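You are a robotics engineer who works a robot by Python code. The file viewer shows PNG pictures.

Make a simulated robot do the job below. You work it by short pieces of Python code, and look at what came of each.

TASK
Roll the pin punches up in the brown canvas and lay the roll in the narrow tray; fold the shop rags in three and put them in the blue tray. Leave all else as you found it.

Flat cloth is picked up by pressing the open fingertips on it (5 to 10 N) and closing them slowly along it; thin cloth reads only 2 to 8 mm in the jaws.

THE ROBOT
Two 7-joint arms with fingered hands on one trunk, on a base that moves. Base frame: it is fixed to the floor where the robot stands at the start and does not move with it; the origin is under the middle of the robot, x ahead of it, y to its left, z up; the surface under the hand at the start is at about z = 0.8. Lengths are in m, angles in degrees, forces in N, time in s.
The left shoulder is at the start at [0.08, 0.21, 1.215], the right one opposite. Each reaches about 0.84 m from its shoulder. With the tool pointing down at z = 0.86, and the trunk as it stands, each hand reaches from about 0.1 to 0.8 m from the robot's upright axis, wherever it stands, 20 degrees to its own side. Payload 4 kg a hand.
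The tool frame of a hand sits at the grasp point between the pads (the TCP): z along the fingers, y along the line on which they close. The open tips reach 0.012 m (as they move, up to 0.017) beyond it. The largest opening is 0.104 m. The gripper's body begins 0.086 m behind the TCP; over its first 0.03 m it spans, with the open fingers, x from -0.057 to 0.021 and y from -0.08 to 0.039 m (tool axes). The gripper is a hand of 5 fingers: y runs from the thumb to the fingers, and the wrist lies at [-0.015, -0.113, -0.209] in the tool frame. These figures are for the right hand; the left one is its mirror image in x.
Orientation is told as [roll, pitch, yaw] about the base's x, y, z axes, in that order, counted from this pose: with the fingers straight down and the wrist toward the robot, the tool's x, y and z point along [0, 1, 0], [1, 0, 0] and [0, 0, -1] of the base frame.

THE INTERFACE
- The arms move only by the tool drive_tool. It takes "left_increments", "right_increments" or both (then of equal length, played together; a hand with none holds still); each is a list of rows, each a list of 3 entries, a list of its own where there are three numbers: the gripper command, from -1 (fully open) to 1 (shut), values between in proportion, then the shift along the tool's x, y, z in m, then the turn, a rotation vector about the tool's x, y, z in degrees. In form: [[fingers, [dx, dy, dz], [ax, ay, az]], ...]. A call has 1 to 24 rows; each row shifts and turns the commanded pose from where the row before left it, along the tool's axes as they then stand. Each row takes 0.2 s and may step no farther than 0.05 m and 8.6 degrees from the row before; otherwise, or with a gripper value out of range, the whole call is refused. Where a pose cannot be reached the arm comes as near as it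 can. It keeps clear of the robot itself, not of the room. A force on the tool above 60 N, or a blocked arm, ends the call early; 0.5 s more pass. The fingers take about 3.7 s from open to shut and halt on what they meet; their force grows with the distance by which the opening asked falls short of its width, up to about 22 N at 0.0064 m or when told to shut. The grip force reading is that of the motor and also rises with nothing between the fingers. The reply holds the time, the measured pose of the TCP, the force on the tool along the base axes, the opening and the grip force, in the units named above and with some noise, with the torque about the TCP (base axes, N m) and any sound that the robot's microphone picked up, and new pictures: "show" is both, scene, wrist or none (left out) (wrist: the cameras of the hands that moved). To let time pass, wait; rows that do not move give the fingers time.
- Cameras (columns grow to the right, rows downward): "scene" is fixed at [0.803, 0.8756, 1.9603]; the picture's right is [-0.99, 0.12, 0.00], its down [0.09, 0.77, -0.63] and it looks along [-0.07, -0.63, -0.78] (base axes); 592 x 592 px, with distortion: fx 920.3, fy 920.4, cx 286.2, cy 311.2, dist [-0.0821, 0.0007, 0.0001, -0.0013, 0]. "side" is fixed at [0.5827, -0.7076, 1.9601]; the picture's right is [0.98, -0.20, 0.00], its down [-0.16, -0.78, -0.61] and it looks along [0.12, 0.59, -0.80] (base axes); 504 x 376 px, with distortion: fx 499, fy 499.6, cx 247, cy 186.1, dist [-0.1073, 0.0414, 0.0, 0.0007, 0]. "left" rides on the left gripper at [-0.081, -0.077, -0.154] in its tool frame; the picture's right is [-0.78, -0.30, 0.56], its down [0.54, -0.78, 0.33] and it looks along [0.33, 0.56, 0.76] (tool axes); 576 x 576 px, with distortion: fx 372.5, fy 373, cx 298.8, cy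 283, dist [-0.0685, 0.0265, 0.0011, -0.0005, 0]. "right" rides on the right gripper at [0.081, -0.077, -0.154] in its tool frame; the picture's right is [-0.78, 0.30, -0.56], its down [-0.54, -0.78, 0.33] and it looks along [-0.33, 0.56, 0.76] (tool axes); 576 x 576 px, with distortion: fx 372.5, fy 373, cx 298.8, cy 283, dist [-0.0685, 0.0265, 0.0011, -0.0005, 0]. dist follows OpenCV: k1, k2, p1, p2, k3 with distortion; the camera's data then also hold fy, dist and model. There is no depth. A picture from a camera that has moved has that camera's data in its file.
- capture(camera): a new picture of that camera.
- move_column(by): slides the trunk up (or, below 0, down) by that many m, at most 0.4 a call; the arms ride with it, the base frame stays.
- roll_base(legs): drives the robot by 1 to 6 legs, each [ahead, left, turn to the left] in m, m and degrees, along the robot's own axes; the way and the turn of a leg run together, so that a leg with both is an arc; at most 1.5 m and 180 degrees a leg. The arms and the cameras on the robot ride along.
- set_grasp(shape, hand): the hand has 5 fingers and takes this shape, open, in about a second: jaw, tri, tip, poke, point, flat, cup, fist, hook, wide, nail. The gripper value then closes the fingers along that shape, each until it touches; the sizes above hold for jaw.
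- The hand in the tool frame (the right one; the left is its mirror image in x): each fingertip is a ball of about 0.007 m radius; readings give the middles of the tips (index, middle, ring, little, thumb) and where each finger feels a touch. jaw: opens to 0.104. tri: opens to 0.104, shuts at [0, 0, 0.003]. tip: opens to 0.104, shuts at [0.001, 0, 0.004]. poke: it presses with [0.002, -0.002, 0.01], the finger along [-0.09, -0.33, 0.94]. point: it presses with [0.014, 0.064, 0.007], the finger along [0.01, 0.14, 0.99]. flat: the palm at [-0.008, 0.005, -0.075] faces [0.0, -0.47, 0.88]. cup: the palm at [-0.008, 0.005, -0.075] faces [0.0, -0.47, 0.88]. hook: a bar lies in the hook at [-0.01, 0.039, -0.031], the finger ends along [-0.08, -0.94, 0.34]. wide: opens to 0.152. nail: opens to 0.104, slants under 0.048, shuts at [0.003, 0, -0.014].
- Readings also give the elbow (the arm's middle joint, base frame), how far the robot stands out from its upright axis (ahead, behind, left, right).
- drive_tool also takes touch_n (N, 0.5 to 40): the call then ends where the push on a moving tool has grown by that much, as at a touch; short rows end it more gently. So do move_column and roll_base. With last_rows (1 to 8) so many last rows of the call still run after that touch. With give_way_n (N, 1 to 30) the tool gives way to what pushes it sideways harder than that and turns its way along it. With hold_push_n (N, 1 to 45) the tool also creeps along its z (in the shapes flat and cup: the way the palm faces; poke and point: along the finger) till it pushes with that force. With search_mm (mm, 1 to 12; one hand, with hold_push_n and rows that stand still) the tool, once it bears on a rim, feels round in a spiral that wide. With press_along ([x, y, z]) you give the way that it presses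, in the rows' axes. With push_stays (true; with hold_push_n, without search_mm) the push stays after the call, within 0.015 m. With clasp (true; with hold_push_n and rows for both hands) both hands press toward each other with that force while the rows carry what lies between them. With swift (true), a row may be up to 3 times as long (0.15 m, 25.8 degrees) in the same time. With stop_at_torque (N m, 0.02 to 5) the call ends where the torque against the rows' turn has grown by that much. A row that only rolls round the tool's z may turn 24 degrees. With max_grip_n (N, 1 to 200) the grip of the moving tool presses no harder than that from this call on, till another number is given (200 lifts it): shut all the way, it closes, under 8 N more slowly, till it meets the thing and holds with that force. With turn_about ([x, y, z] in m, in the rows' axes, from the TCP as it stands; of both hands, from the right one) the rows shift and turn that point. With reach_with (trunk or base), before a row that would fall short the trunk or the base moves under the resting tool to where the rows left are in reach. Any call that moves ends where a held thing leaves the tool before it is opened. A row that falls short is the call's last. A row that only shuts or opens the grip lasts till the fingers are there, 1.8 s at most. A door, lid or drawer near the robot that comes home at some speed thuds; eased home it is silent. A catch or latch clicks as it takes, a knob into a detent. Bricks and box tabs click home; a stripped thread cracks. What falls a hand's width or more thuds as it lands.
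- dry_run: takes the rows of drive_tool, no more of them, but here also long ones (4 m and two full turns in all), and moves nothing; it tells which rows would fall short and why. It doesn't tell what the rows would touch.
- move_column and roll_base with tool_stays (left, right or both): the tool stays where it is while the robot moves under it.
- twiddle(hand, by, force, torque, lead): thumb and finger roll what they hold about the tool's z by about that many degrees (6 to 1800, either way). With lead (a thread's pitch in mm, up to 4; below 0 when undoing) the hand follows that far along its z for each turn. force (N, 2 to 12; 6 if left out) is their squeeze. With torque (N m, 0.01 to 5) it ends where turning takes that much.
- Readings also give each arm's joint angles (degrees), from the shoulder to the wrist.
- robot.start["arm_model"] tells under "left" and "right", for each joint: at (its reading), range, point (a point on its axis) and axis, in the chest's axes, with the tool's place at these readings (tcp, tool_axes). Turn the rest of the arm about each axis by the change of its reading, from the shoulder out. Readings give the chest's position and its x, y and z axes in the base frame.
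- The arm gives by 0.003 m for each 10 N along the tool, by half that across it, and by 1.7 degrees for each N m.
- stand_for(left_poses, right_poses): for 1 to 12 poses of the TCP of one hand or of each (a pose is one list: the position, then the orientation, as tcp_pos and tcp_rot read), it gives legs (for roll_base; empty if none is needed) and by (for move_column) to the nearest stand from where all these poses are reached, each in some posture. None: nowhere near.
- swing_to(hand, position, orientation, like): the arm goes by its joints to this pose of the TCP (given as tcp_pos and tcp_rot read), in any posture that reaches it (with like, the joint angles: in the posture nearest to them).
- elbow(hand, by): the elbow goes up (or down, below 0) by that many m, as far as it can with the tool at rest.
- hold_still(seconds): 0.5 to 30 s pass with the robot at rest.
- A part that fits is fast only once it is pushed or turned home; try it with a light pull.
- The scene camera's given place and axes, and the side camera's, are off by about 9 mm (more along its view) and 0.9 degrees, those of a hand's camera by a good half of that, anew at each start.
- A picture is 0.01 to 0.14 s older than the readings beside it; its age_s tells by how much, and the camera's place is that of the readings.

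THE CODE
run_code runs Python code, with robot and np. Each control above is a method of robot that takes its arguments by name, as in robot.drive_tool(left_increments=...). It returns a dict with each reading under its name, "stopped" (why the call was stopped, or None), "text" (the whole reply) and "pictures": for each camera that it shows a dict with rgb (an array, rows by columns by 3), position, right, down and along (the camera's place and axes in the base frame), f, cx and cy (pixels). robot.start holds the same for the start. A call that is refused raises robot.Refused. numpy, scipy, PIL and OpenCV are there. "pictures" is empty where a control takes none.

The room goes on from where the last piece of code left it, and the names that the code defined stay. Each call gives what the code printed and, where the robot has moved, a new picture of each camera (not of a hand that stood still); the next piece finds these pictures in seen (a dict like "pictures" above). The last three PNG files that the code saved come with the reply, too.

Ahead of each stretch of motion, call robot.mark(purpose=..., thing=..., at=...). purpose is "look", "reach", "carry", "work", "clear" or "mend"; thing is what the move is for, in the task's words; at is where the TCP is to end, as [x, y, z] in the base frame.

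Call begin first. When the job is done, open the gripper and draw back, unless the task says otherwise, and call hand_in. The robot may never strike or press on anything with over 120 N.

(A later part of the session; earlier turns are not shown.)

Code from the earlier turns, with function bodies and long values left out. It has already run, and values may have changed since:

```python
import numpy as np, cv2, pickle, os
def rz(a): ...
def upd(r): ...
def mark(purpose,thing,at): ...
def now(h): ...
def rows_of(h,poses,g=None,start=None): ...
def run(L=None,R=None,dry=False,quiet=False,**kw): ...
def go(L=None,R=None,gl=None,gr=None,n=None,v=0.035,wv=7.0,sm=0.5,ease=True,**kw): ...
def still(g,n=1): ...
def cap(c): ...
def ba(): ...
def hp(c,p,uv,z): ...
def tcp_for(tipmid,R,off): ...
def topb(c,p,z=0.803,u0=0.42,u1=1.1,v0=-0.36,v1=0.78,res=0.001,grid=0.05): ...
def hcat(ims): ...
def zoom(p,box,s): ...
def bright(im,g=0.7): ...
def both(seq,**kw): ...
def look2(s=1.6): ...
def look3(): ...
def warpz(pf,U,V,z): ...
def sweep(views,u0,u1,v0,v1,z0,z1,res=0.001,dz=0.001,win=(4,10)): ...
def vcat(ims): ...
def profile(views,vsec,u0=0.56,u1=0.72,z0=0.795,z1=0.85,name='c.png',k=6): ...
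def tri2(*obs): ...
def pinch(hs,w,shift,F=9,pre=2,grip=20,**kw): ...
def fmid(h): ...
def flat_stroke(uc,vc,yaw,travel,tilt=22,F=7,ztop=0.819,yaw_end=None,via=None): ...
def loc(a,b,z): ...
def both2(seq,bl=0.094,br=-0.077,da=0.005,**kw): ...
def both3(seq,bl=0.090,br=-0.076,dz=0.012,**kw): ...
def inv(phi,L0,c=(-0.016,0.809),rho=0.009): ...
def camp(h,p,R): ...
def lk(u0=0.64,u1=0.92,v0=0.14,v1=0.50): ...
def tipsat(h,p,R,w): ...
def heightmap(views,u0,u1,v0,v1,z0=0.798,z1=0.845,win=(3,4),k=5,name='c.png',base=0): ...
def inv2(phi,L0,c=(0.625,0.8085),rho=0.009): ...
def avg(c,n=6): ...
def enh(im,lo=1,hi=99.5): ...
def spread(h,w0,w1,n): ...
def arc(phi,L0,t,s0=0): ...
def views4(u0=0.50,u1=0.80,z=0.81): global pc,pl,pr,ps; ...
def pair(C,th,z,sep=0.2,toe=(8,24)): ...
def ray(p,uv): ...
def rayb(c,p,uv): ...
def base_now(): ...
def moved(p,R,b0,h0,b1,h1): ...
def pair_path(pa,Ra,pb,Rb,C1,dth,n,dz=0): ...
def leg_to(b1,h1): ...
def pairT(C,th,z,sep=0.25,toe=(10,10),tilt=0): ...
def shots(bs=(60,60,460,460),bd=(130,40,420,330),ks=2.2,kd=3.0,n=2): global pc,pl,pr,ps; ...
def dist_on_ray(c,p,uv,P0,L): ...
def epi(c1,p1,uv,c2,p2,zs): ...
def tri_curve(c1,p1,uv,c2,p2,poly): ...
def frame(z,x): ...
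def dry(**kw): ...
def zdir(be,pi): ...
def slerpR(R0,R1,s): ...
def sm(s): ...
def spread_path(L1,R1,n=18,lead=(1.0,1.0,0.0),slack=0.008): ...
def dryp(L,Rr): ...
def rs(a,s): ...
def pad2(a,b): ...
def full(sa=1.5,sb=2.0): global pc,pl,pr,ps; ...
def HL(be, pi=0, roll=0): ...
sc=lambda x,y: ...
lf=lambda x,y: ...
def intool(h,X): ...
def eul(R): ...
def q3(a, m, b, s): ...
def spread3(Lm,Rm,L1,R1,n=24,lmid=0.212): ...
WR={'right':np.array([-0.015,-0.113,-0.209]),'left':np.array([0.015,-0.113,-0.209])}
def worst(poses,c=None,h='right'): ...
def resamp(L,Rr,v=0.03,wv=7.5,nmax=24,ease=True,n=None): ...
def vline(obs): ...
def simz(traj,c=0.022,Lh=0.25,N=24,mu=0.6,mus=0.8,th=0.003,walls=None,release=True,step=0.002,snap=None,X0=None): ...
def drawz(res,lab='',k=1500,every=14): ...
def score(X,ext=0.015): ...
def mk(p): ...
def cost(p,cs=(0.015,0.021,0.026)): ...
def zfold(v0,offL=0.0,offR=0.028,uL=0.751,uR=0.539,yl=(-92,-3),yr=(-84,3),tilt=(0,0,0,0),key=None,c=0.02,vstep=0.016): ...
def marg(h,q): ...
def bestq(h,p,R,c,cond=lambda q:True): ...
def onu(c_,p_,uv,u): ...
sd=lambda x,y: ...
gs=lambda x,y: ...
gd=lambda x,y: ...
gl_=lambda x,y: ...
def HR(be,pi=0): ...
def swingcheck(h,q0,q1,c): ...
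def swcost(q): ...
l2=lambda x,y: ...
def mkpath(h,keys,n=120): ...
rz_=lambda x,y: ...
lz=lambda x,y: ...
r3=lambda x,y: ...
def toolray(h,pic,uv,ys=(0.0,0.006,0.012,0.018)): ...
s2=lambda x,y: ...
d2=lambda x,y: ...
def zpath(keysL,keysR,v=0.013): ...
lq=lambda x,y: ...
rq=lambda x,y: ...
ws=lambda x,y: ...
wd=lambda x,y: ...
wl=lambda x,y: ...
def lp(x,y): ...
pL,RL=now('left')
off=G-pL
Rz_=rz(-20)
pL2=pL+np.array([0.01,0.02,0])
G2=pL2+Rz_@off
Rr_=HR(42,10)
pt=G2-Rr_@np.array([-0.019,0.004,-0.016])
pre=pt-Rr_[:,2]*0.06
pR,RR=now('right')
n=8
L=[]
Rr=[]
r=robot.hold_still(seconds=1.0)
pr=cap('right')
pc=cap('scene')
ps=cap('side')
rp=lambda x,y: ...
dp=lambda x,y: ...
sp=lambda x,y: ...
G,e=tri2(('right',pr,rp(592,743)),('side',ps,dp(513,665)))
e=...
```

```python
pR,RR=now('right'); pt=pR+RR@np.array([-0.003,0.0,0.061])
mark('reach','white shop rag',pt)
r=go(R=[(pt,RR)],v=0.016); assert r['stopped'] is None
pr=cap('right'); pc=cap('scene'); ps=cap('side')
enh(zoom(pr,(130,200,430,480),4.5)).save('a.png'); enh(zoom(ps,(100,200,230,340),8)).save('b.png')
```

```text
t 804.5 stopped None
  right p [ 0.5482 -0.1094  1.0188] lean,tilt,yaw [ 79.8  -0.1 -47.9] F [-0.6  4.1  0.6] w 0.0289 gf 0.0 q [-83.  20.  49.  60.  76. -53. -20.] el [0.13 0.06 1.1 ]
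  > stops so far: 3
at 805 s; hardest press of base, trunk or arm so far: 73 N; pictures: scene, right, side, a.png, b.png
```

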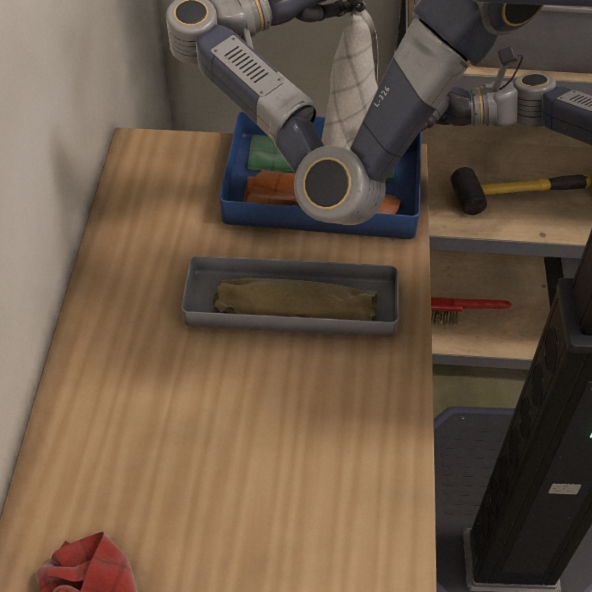

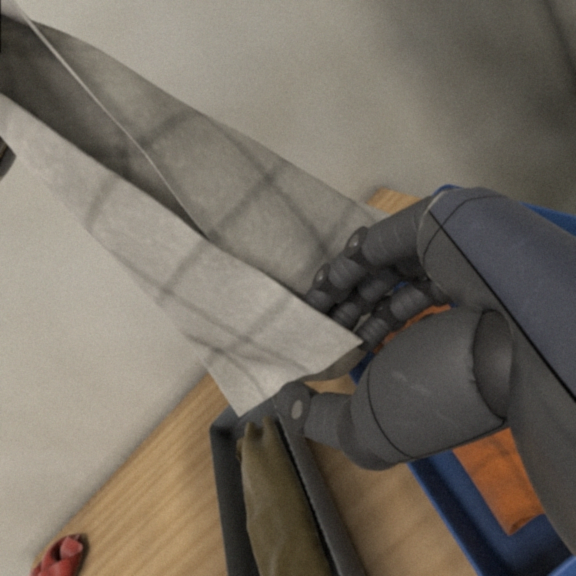

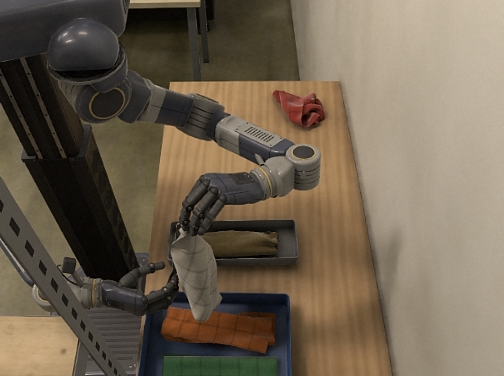

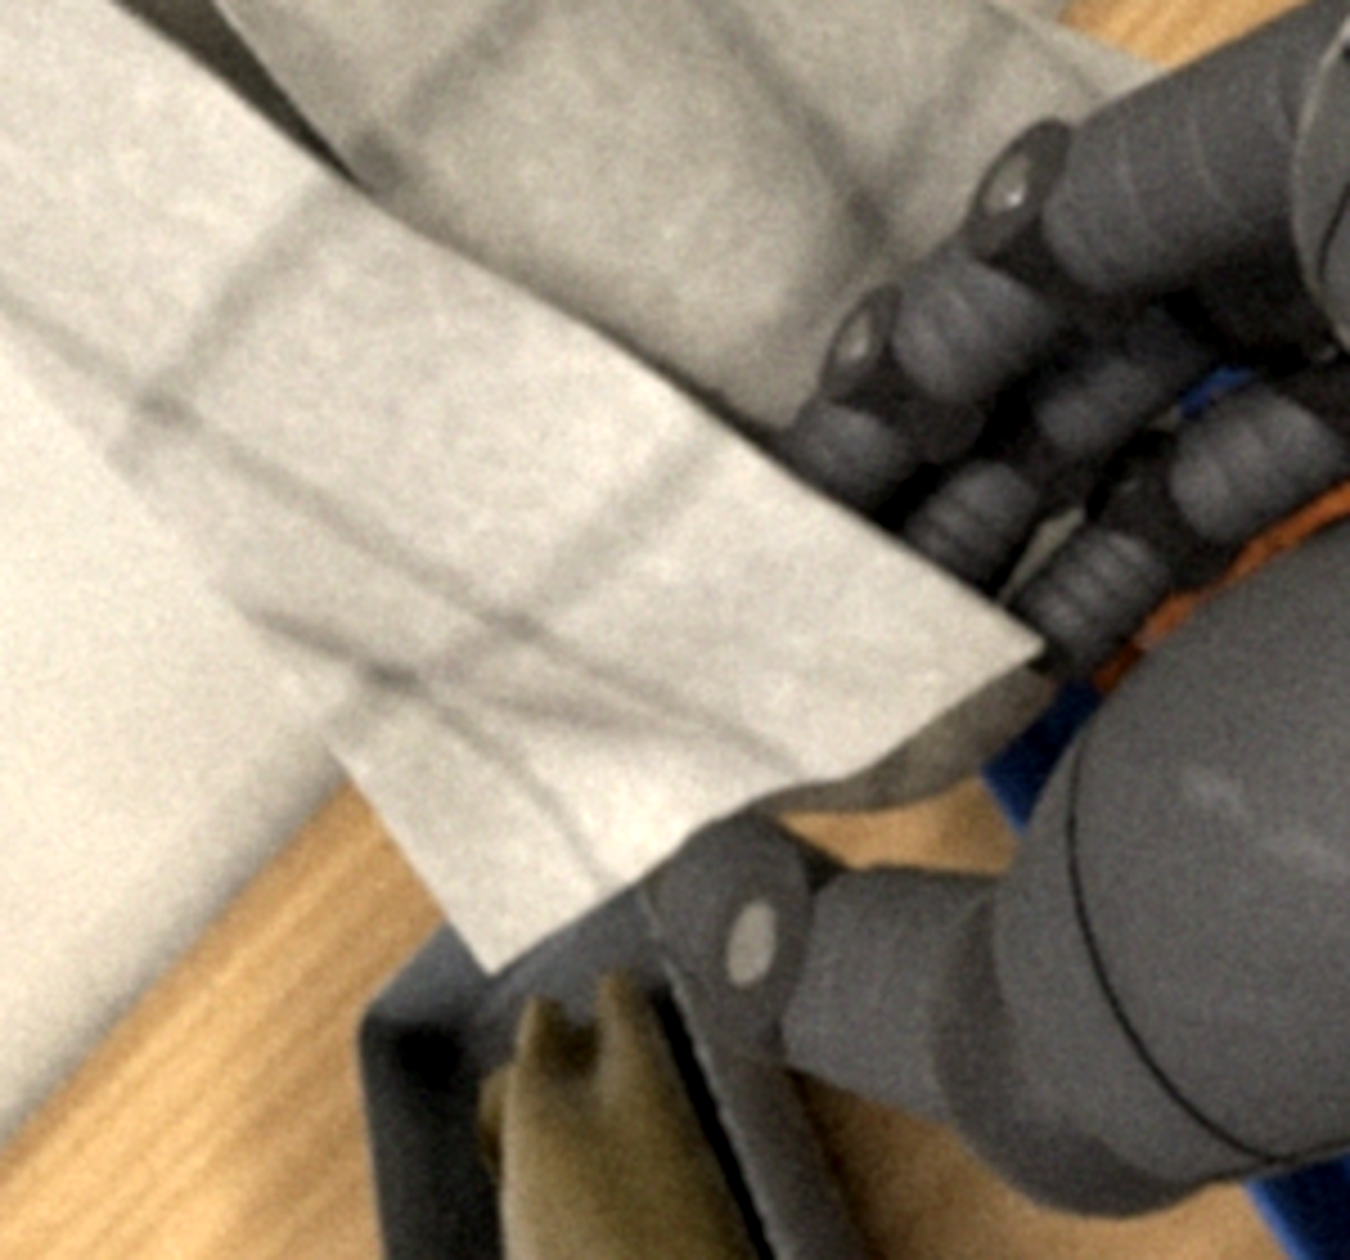

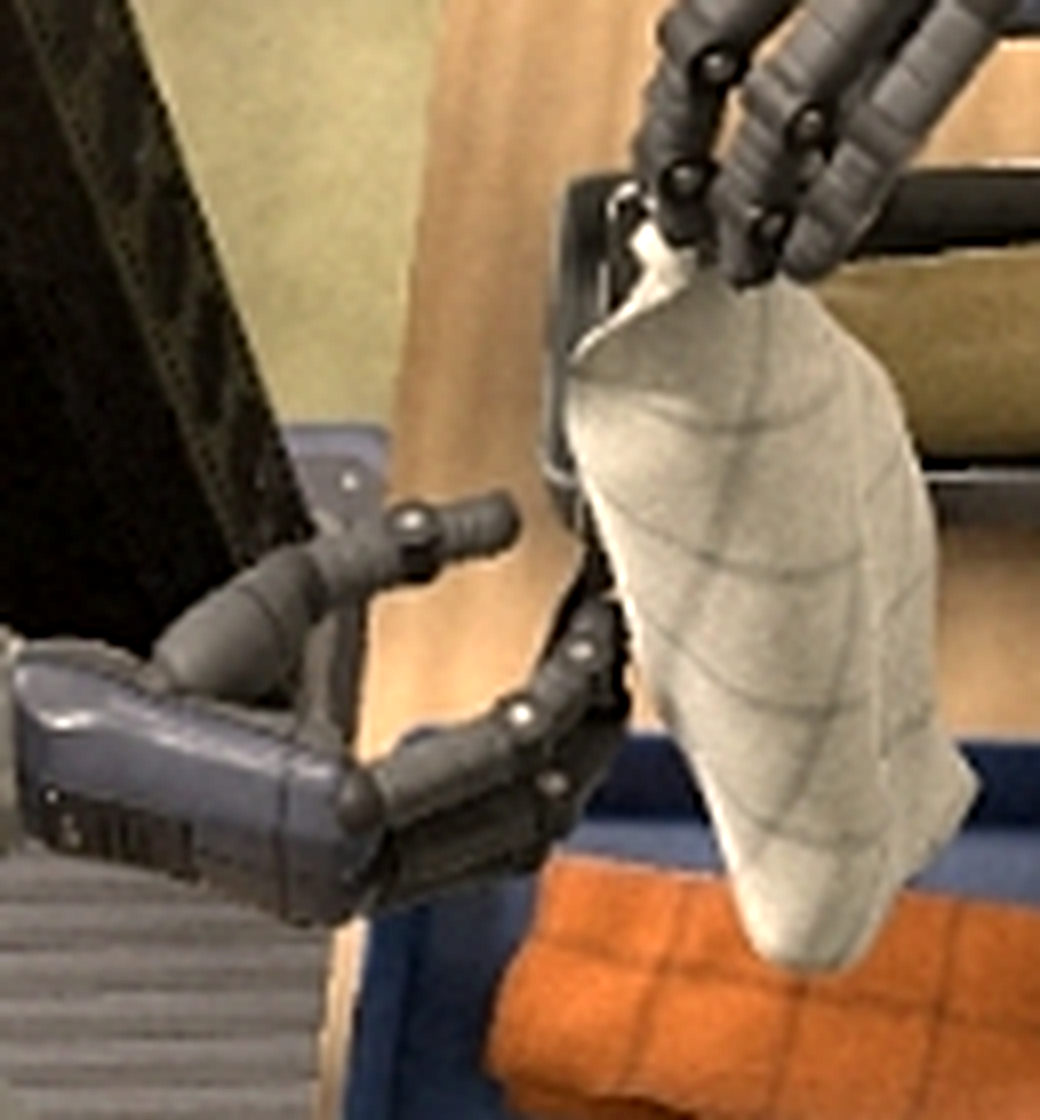

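```python
print(toolray('right',pr,(362.2,344.4),ys=(0.006,0.009,0.012,0.015)))
G,e=tri2(('right',pr,(362.2,344.4)),('side',ps,dp(530,685))); gt=intool('right',G); print(gt,e)
if gt[2]<-0.007:
    r=run(None,still(1,1),max_grip_n=16); assert r['stopped'] is None
    pr=cap('right'); ps=cap('side')
    enh(zoom(pr,(130,200,430,480),4.5)).save('a.png'); enh(zoom(ps,(100,200,230,340),8)).save('b.png')
    print(np.linalg.norm(now('left')[0]-now('right')[0]))
```

```text
[[-0.0131, 0.006, -0.021], [-0.0166, 0.009, -0.0163], [-0.0201, 0.012, -0.0117], [-0.0236, 0.015, -0.007]]
[-0.0209  0.0127 -0.0123] [0.0012, 0.0012]
t 807.2 stopped None
  right p [ 0.5482 -0.1099  1.0191] lean,tilt,yaw [ 79.8  -0.1 -48. ] F [-0.5  3.9  0.9] w 0.0 gf 16.2 q [-83.  20.  49.  60.  76. -53. -20.] el [0.13 0.06 1.1 ]
  > stops so far: 3
0.21915494518718964
at 808 s; hardest press of base, trunk or arm so far: 73 N; pictures: scene, right, side, a.png, b.png
```

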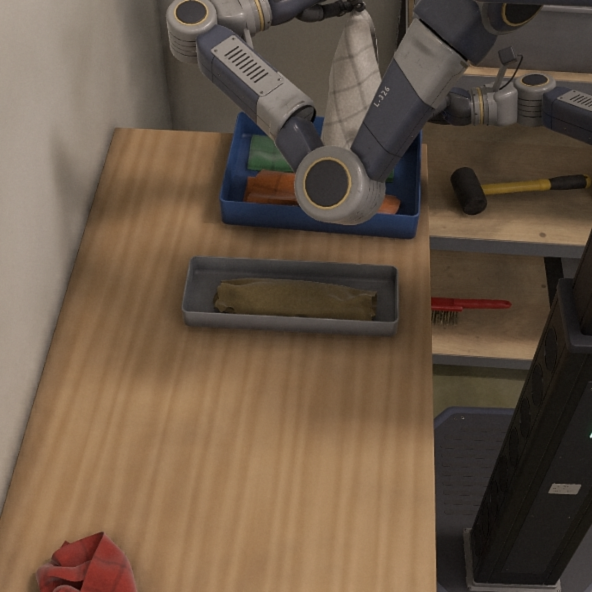

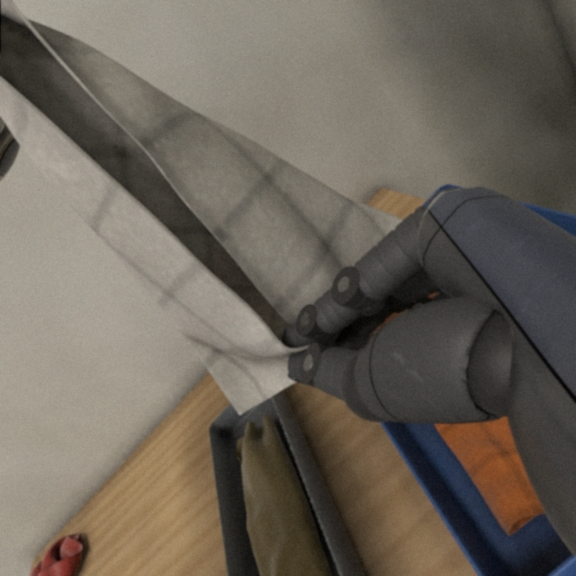

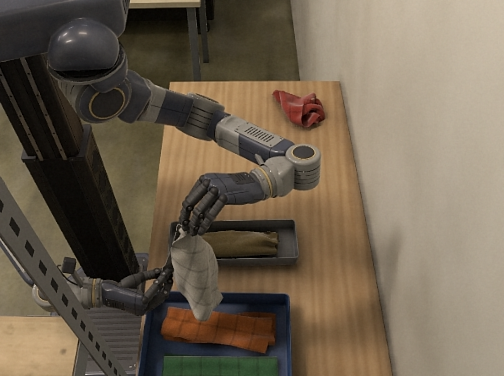

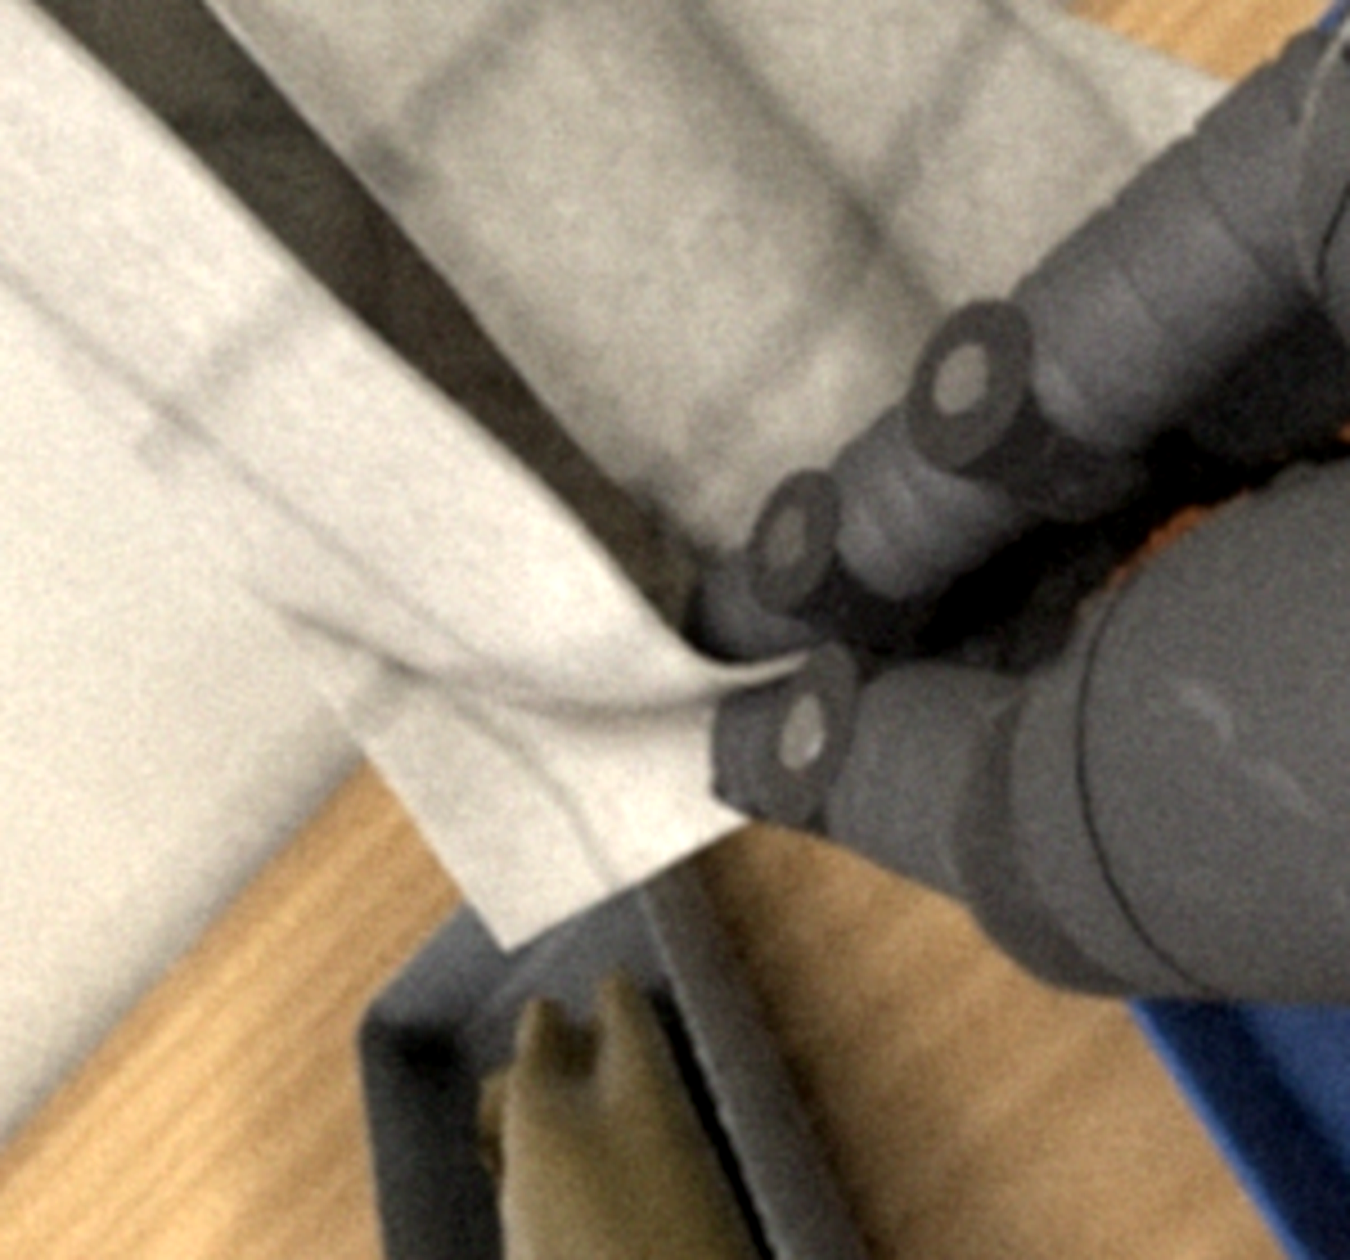

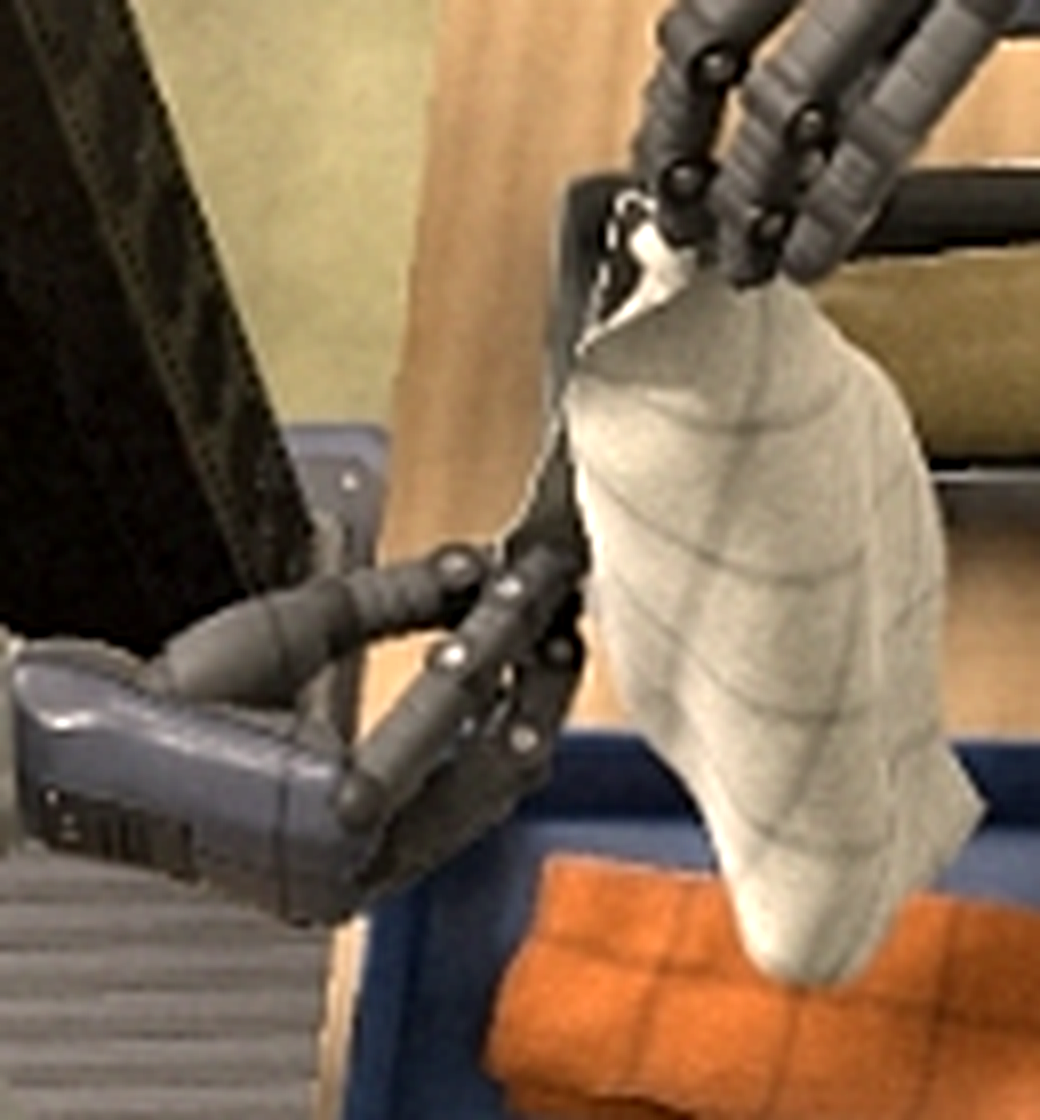

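```python
Ls,Rs=resamp(*spread3(([0.70,-0.17,1.215],(-133,27,10)),([0.552,-0.165,1.085],(-67,0,42)),([0.762,-0.213,1.135],(-96,0,-5)),([0.542,-0.213,1.135],(-86,0,5)),lmid=0.208,n=100),wv=5.5,v=0.02)
print(dryp(Ls,Rs),worst(Rs).round(3))
for (a,Ra),(b,Rb) in list(zip(Ls,Rs))[::3]: print(a.round(3),np.round(eul(Ra)),b.round(3),np.round(eul(Rb)),np.linalg.norm(a-b).round(3),(b+Rb@WR['right']).round(3))
```

```text
rows 18 load 0.94
OK [-0.217 -0.224 -0.229 -0.233 -0.236 -0.237 -0.238 -0.238 -0.237 -0.235 -0.233 -0.23  -0.226 -0.221 -0.214 -0.207 -0.199 -0.194]
[ 0.618 -0.123  1.23 ] [-169.   53.   24.] [ 0.549 -0.114  1.024] [-49.  -0.  77.] 0.218 [ 0.318 -0.163  1.055]
[ 0.653 -0.142  1.233] [-155.   43.   19.] [ 0.551 -0.134  1.048] [-56.  -0.  63.] 0.212 [ 0.327 -0.148  1.128]
[ 0.687 -0.16   1.226] [-141.   33.   13.] [ 0.55  -0.154  1.07 ] [-63.  -0.  50.] 0.208 [ 0.348 -0.13   1.193]
[ 0.716 -0.177  1.211] [-127.   23.    8.] [ 0.546 -0.172  1.09 ] [-70.   0.  36.] 0.208 [ 0.38  -0.113  1.249]
[ 0.74  -0.192  1.186] [-114.   14.    3.] [ 0.543 -0.19   1.109] [-76.   0.  24.] 0.211 [ 0.422 -0.103  1.295]
[ 0.756 -0.206  1.154] [-102.    5.   -2.] [ 0.542 -0.205  1.127] [-83.   0.  11.] 0.216 [ 0.472 -0.1    1.329]
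at 812 s; hardest press of base, trunk or arm so far: 73 N; pictures: scene, side
```

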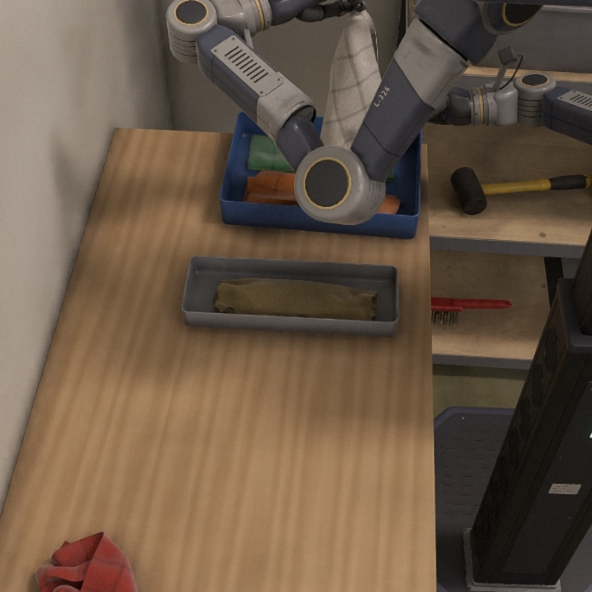

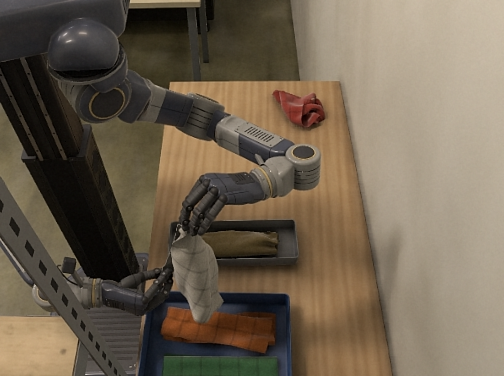

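```python
mark('carry','white shop rag',[0.652,-0.213,1.135])
r=run(rows_of('left',Ls),rows_of('right',Rs)); print(r['stopped'])
full()
```

```text
t 816.6 stopped None
  left p [ 0.7612 -0.2128  1.1353] lean,tilt,yaw [ -5.1   0.2 -96. ] F [4.8 3.7 0.8] w 0.0 gf 17.9 q [-76. -56. 117.  92.  77. -84. -30.] el [0.68 0.14 1.22]
  right p [ 0.5423 -0.2139  1.1347] lean,tilt,yaw [  5.4  -0.1 -86. ] F [ 2.5 -1.9  1.9] w 0.0 gf 16.2 q [-85.  56.  29.  62. -52. -86.  52.] el [0.27 0.05 1.21]
  > stops so far: 3
None
at 817 s; hardest press of base, trunk or arm so far: 73 N; pictures: scene, right, left, side, a.png, b.png
```

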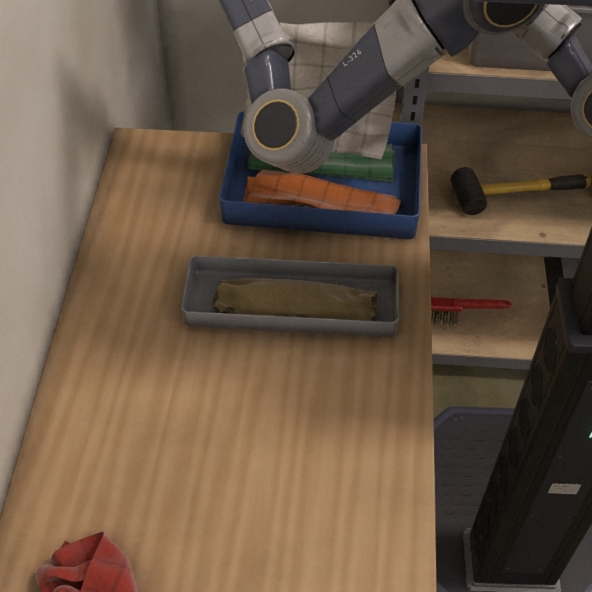

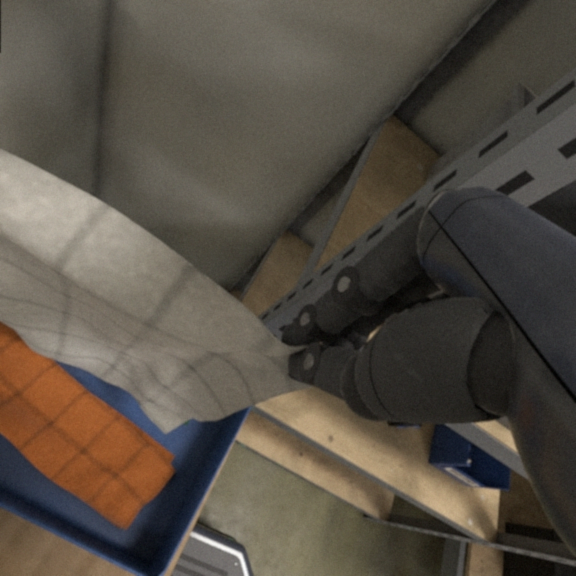

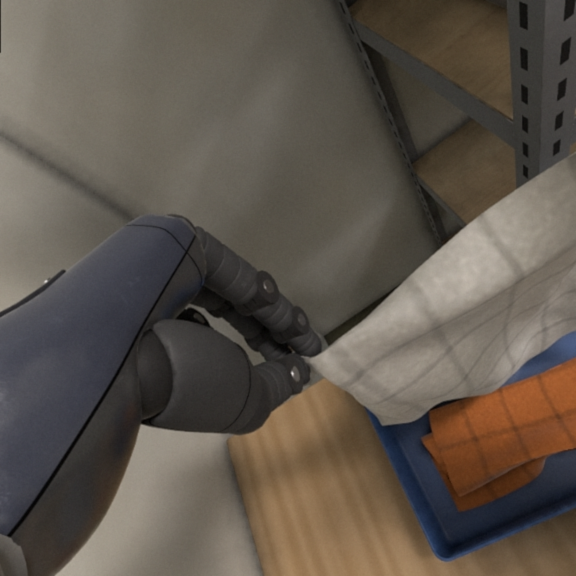

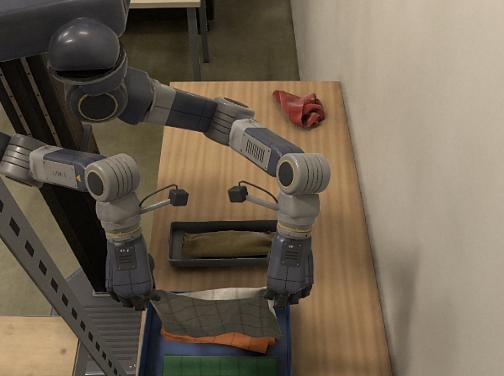

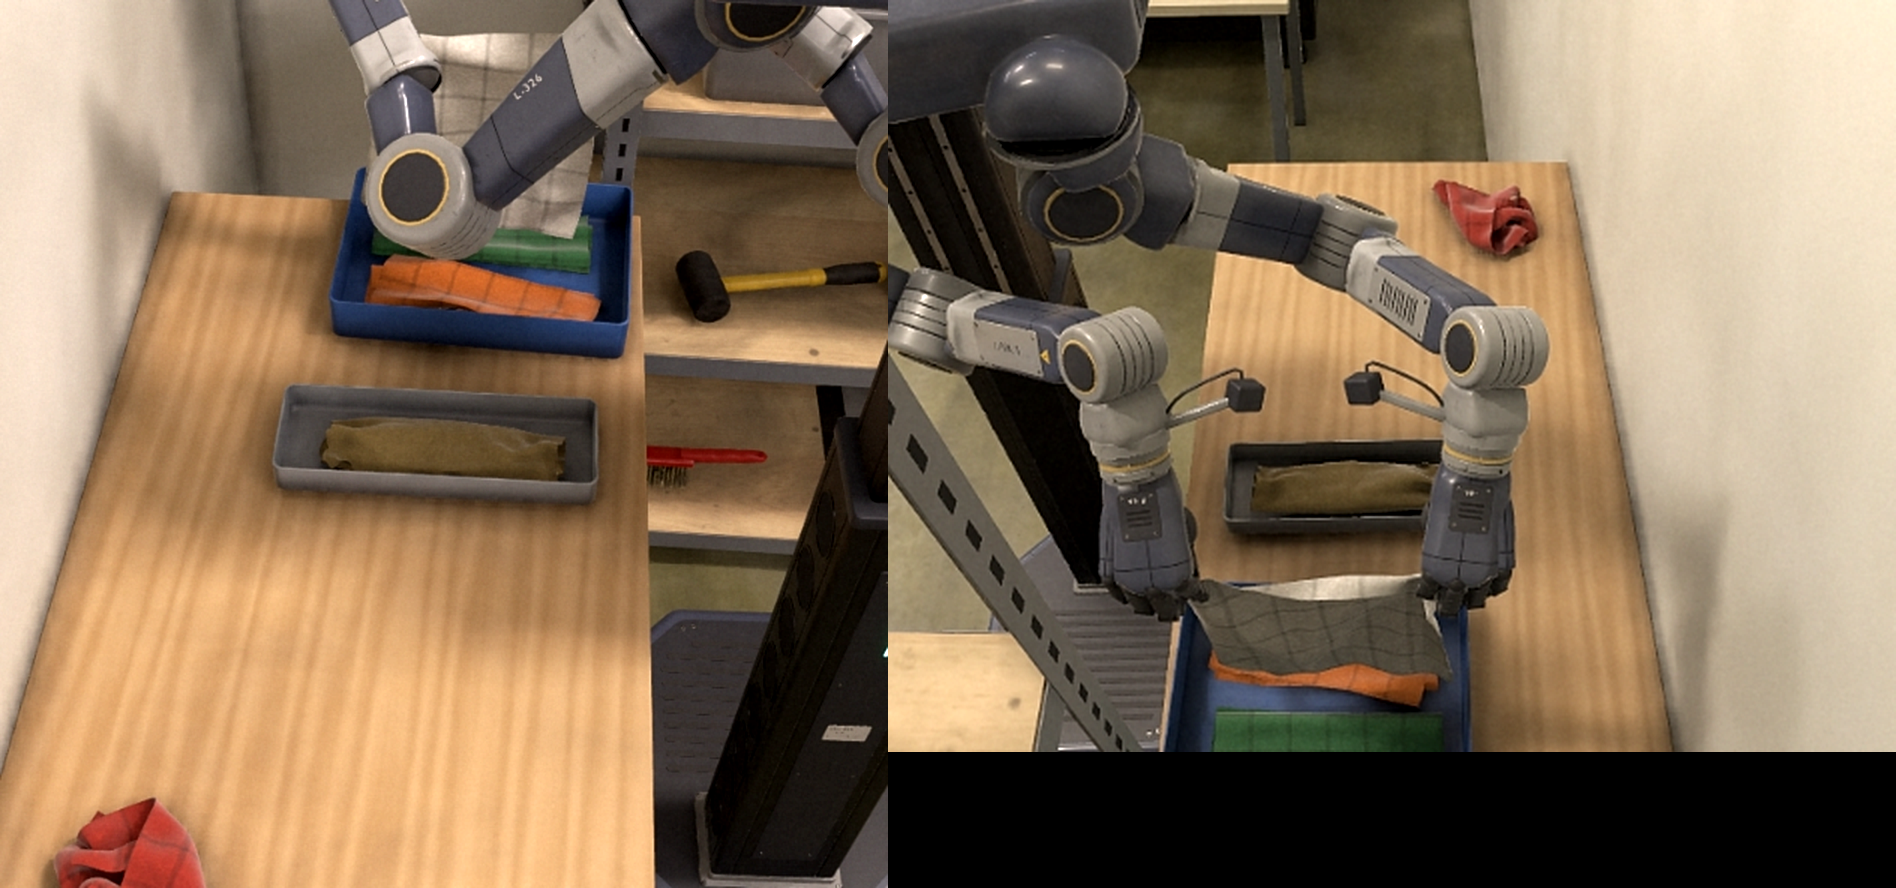

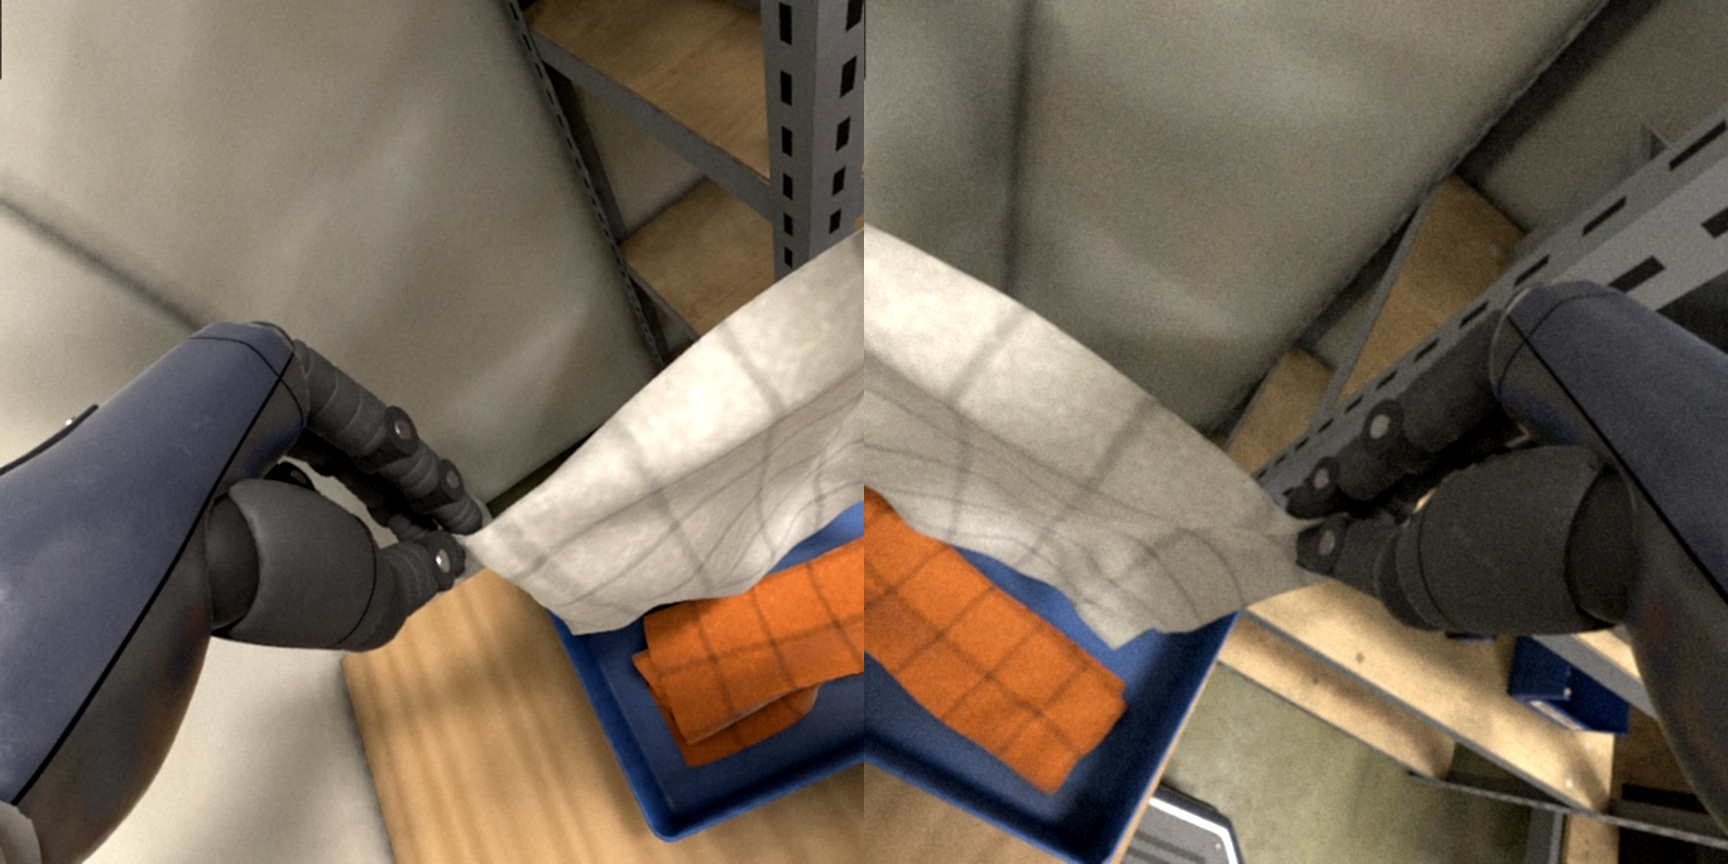

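```python
pl=avg('left',3); pr=avg('right',3); pc=avg('scene',3); ps=avg('side',4)
enh(zoom(ps,(125,270,315,376),8)).save('a.png')
hcat([enh(zoom(pl,(276,140,576,460),3)),enh(zoom(pr,(0,140,330,460),3))]).save('b.png')
enh(zoom(pc,(230,0,430,200),6)).save('c.png')
```

```text
at 817 s; hardest press of base, trunk or arm so far: 73 N; pictures: a.png, b.png, c.png
```

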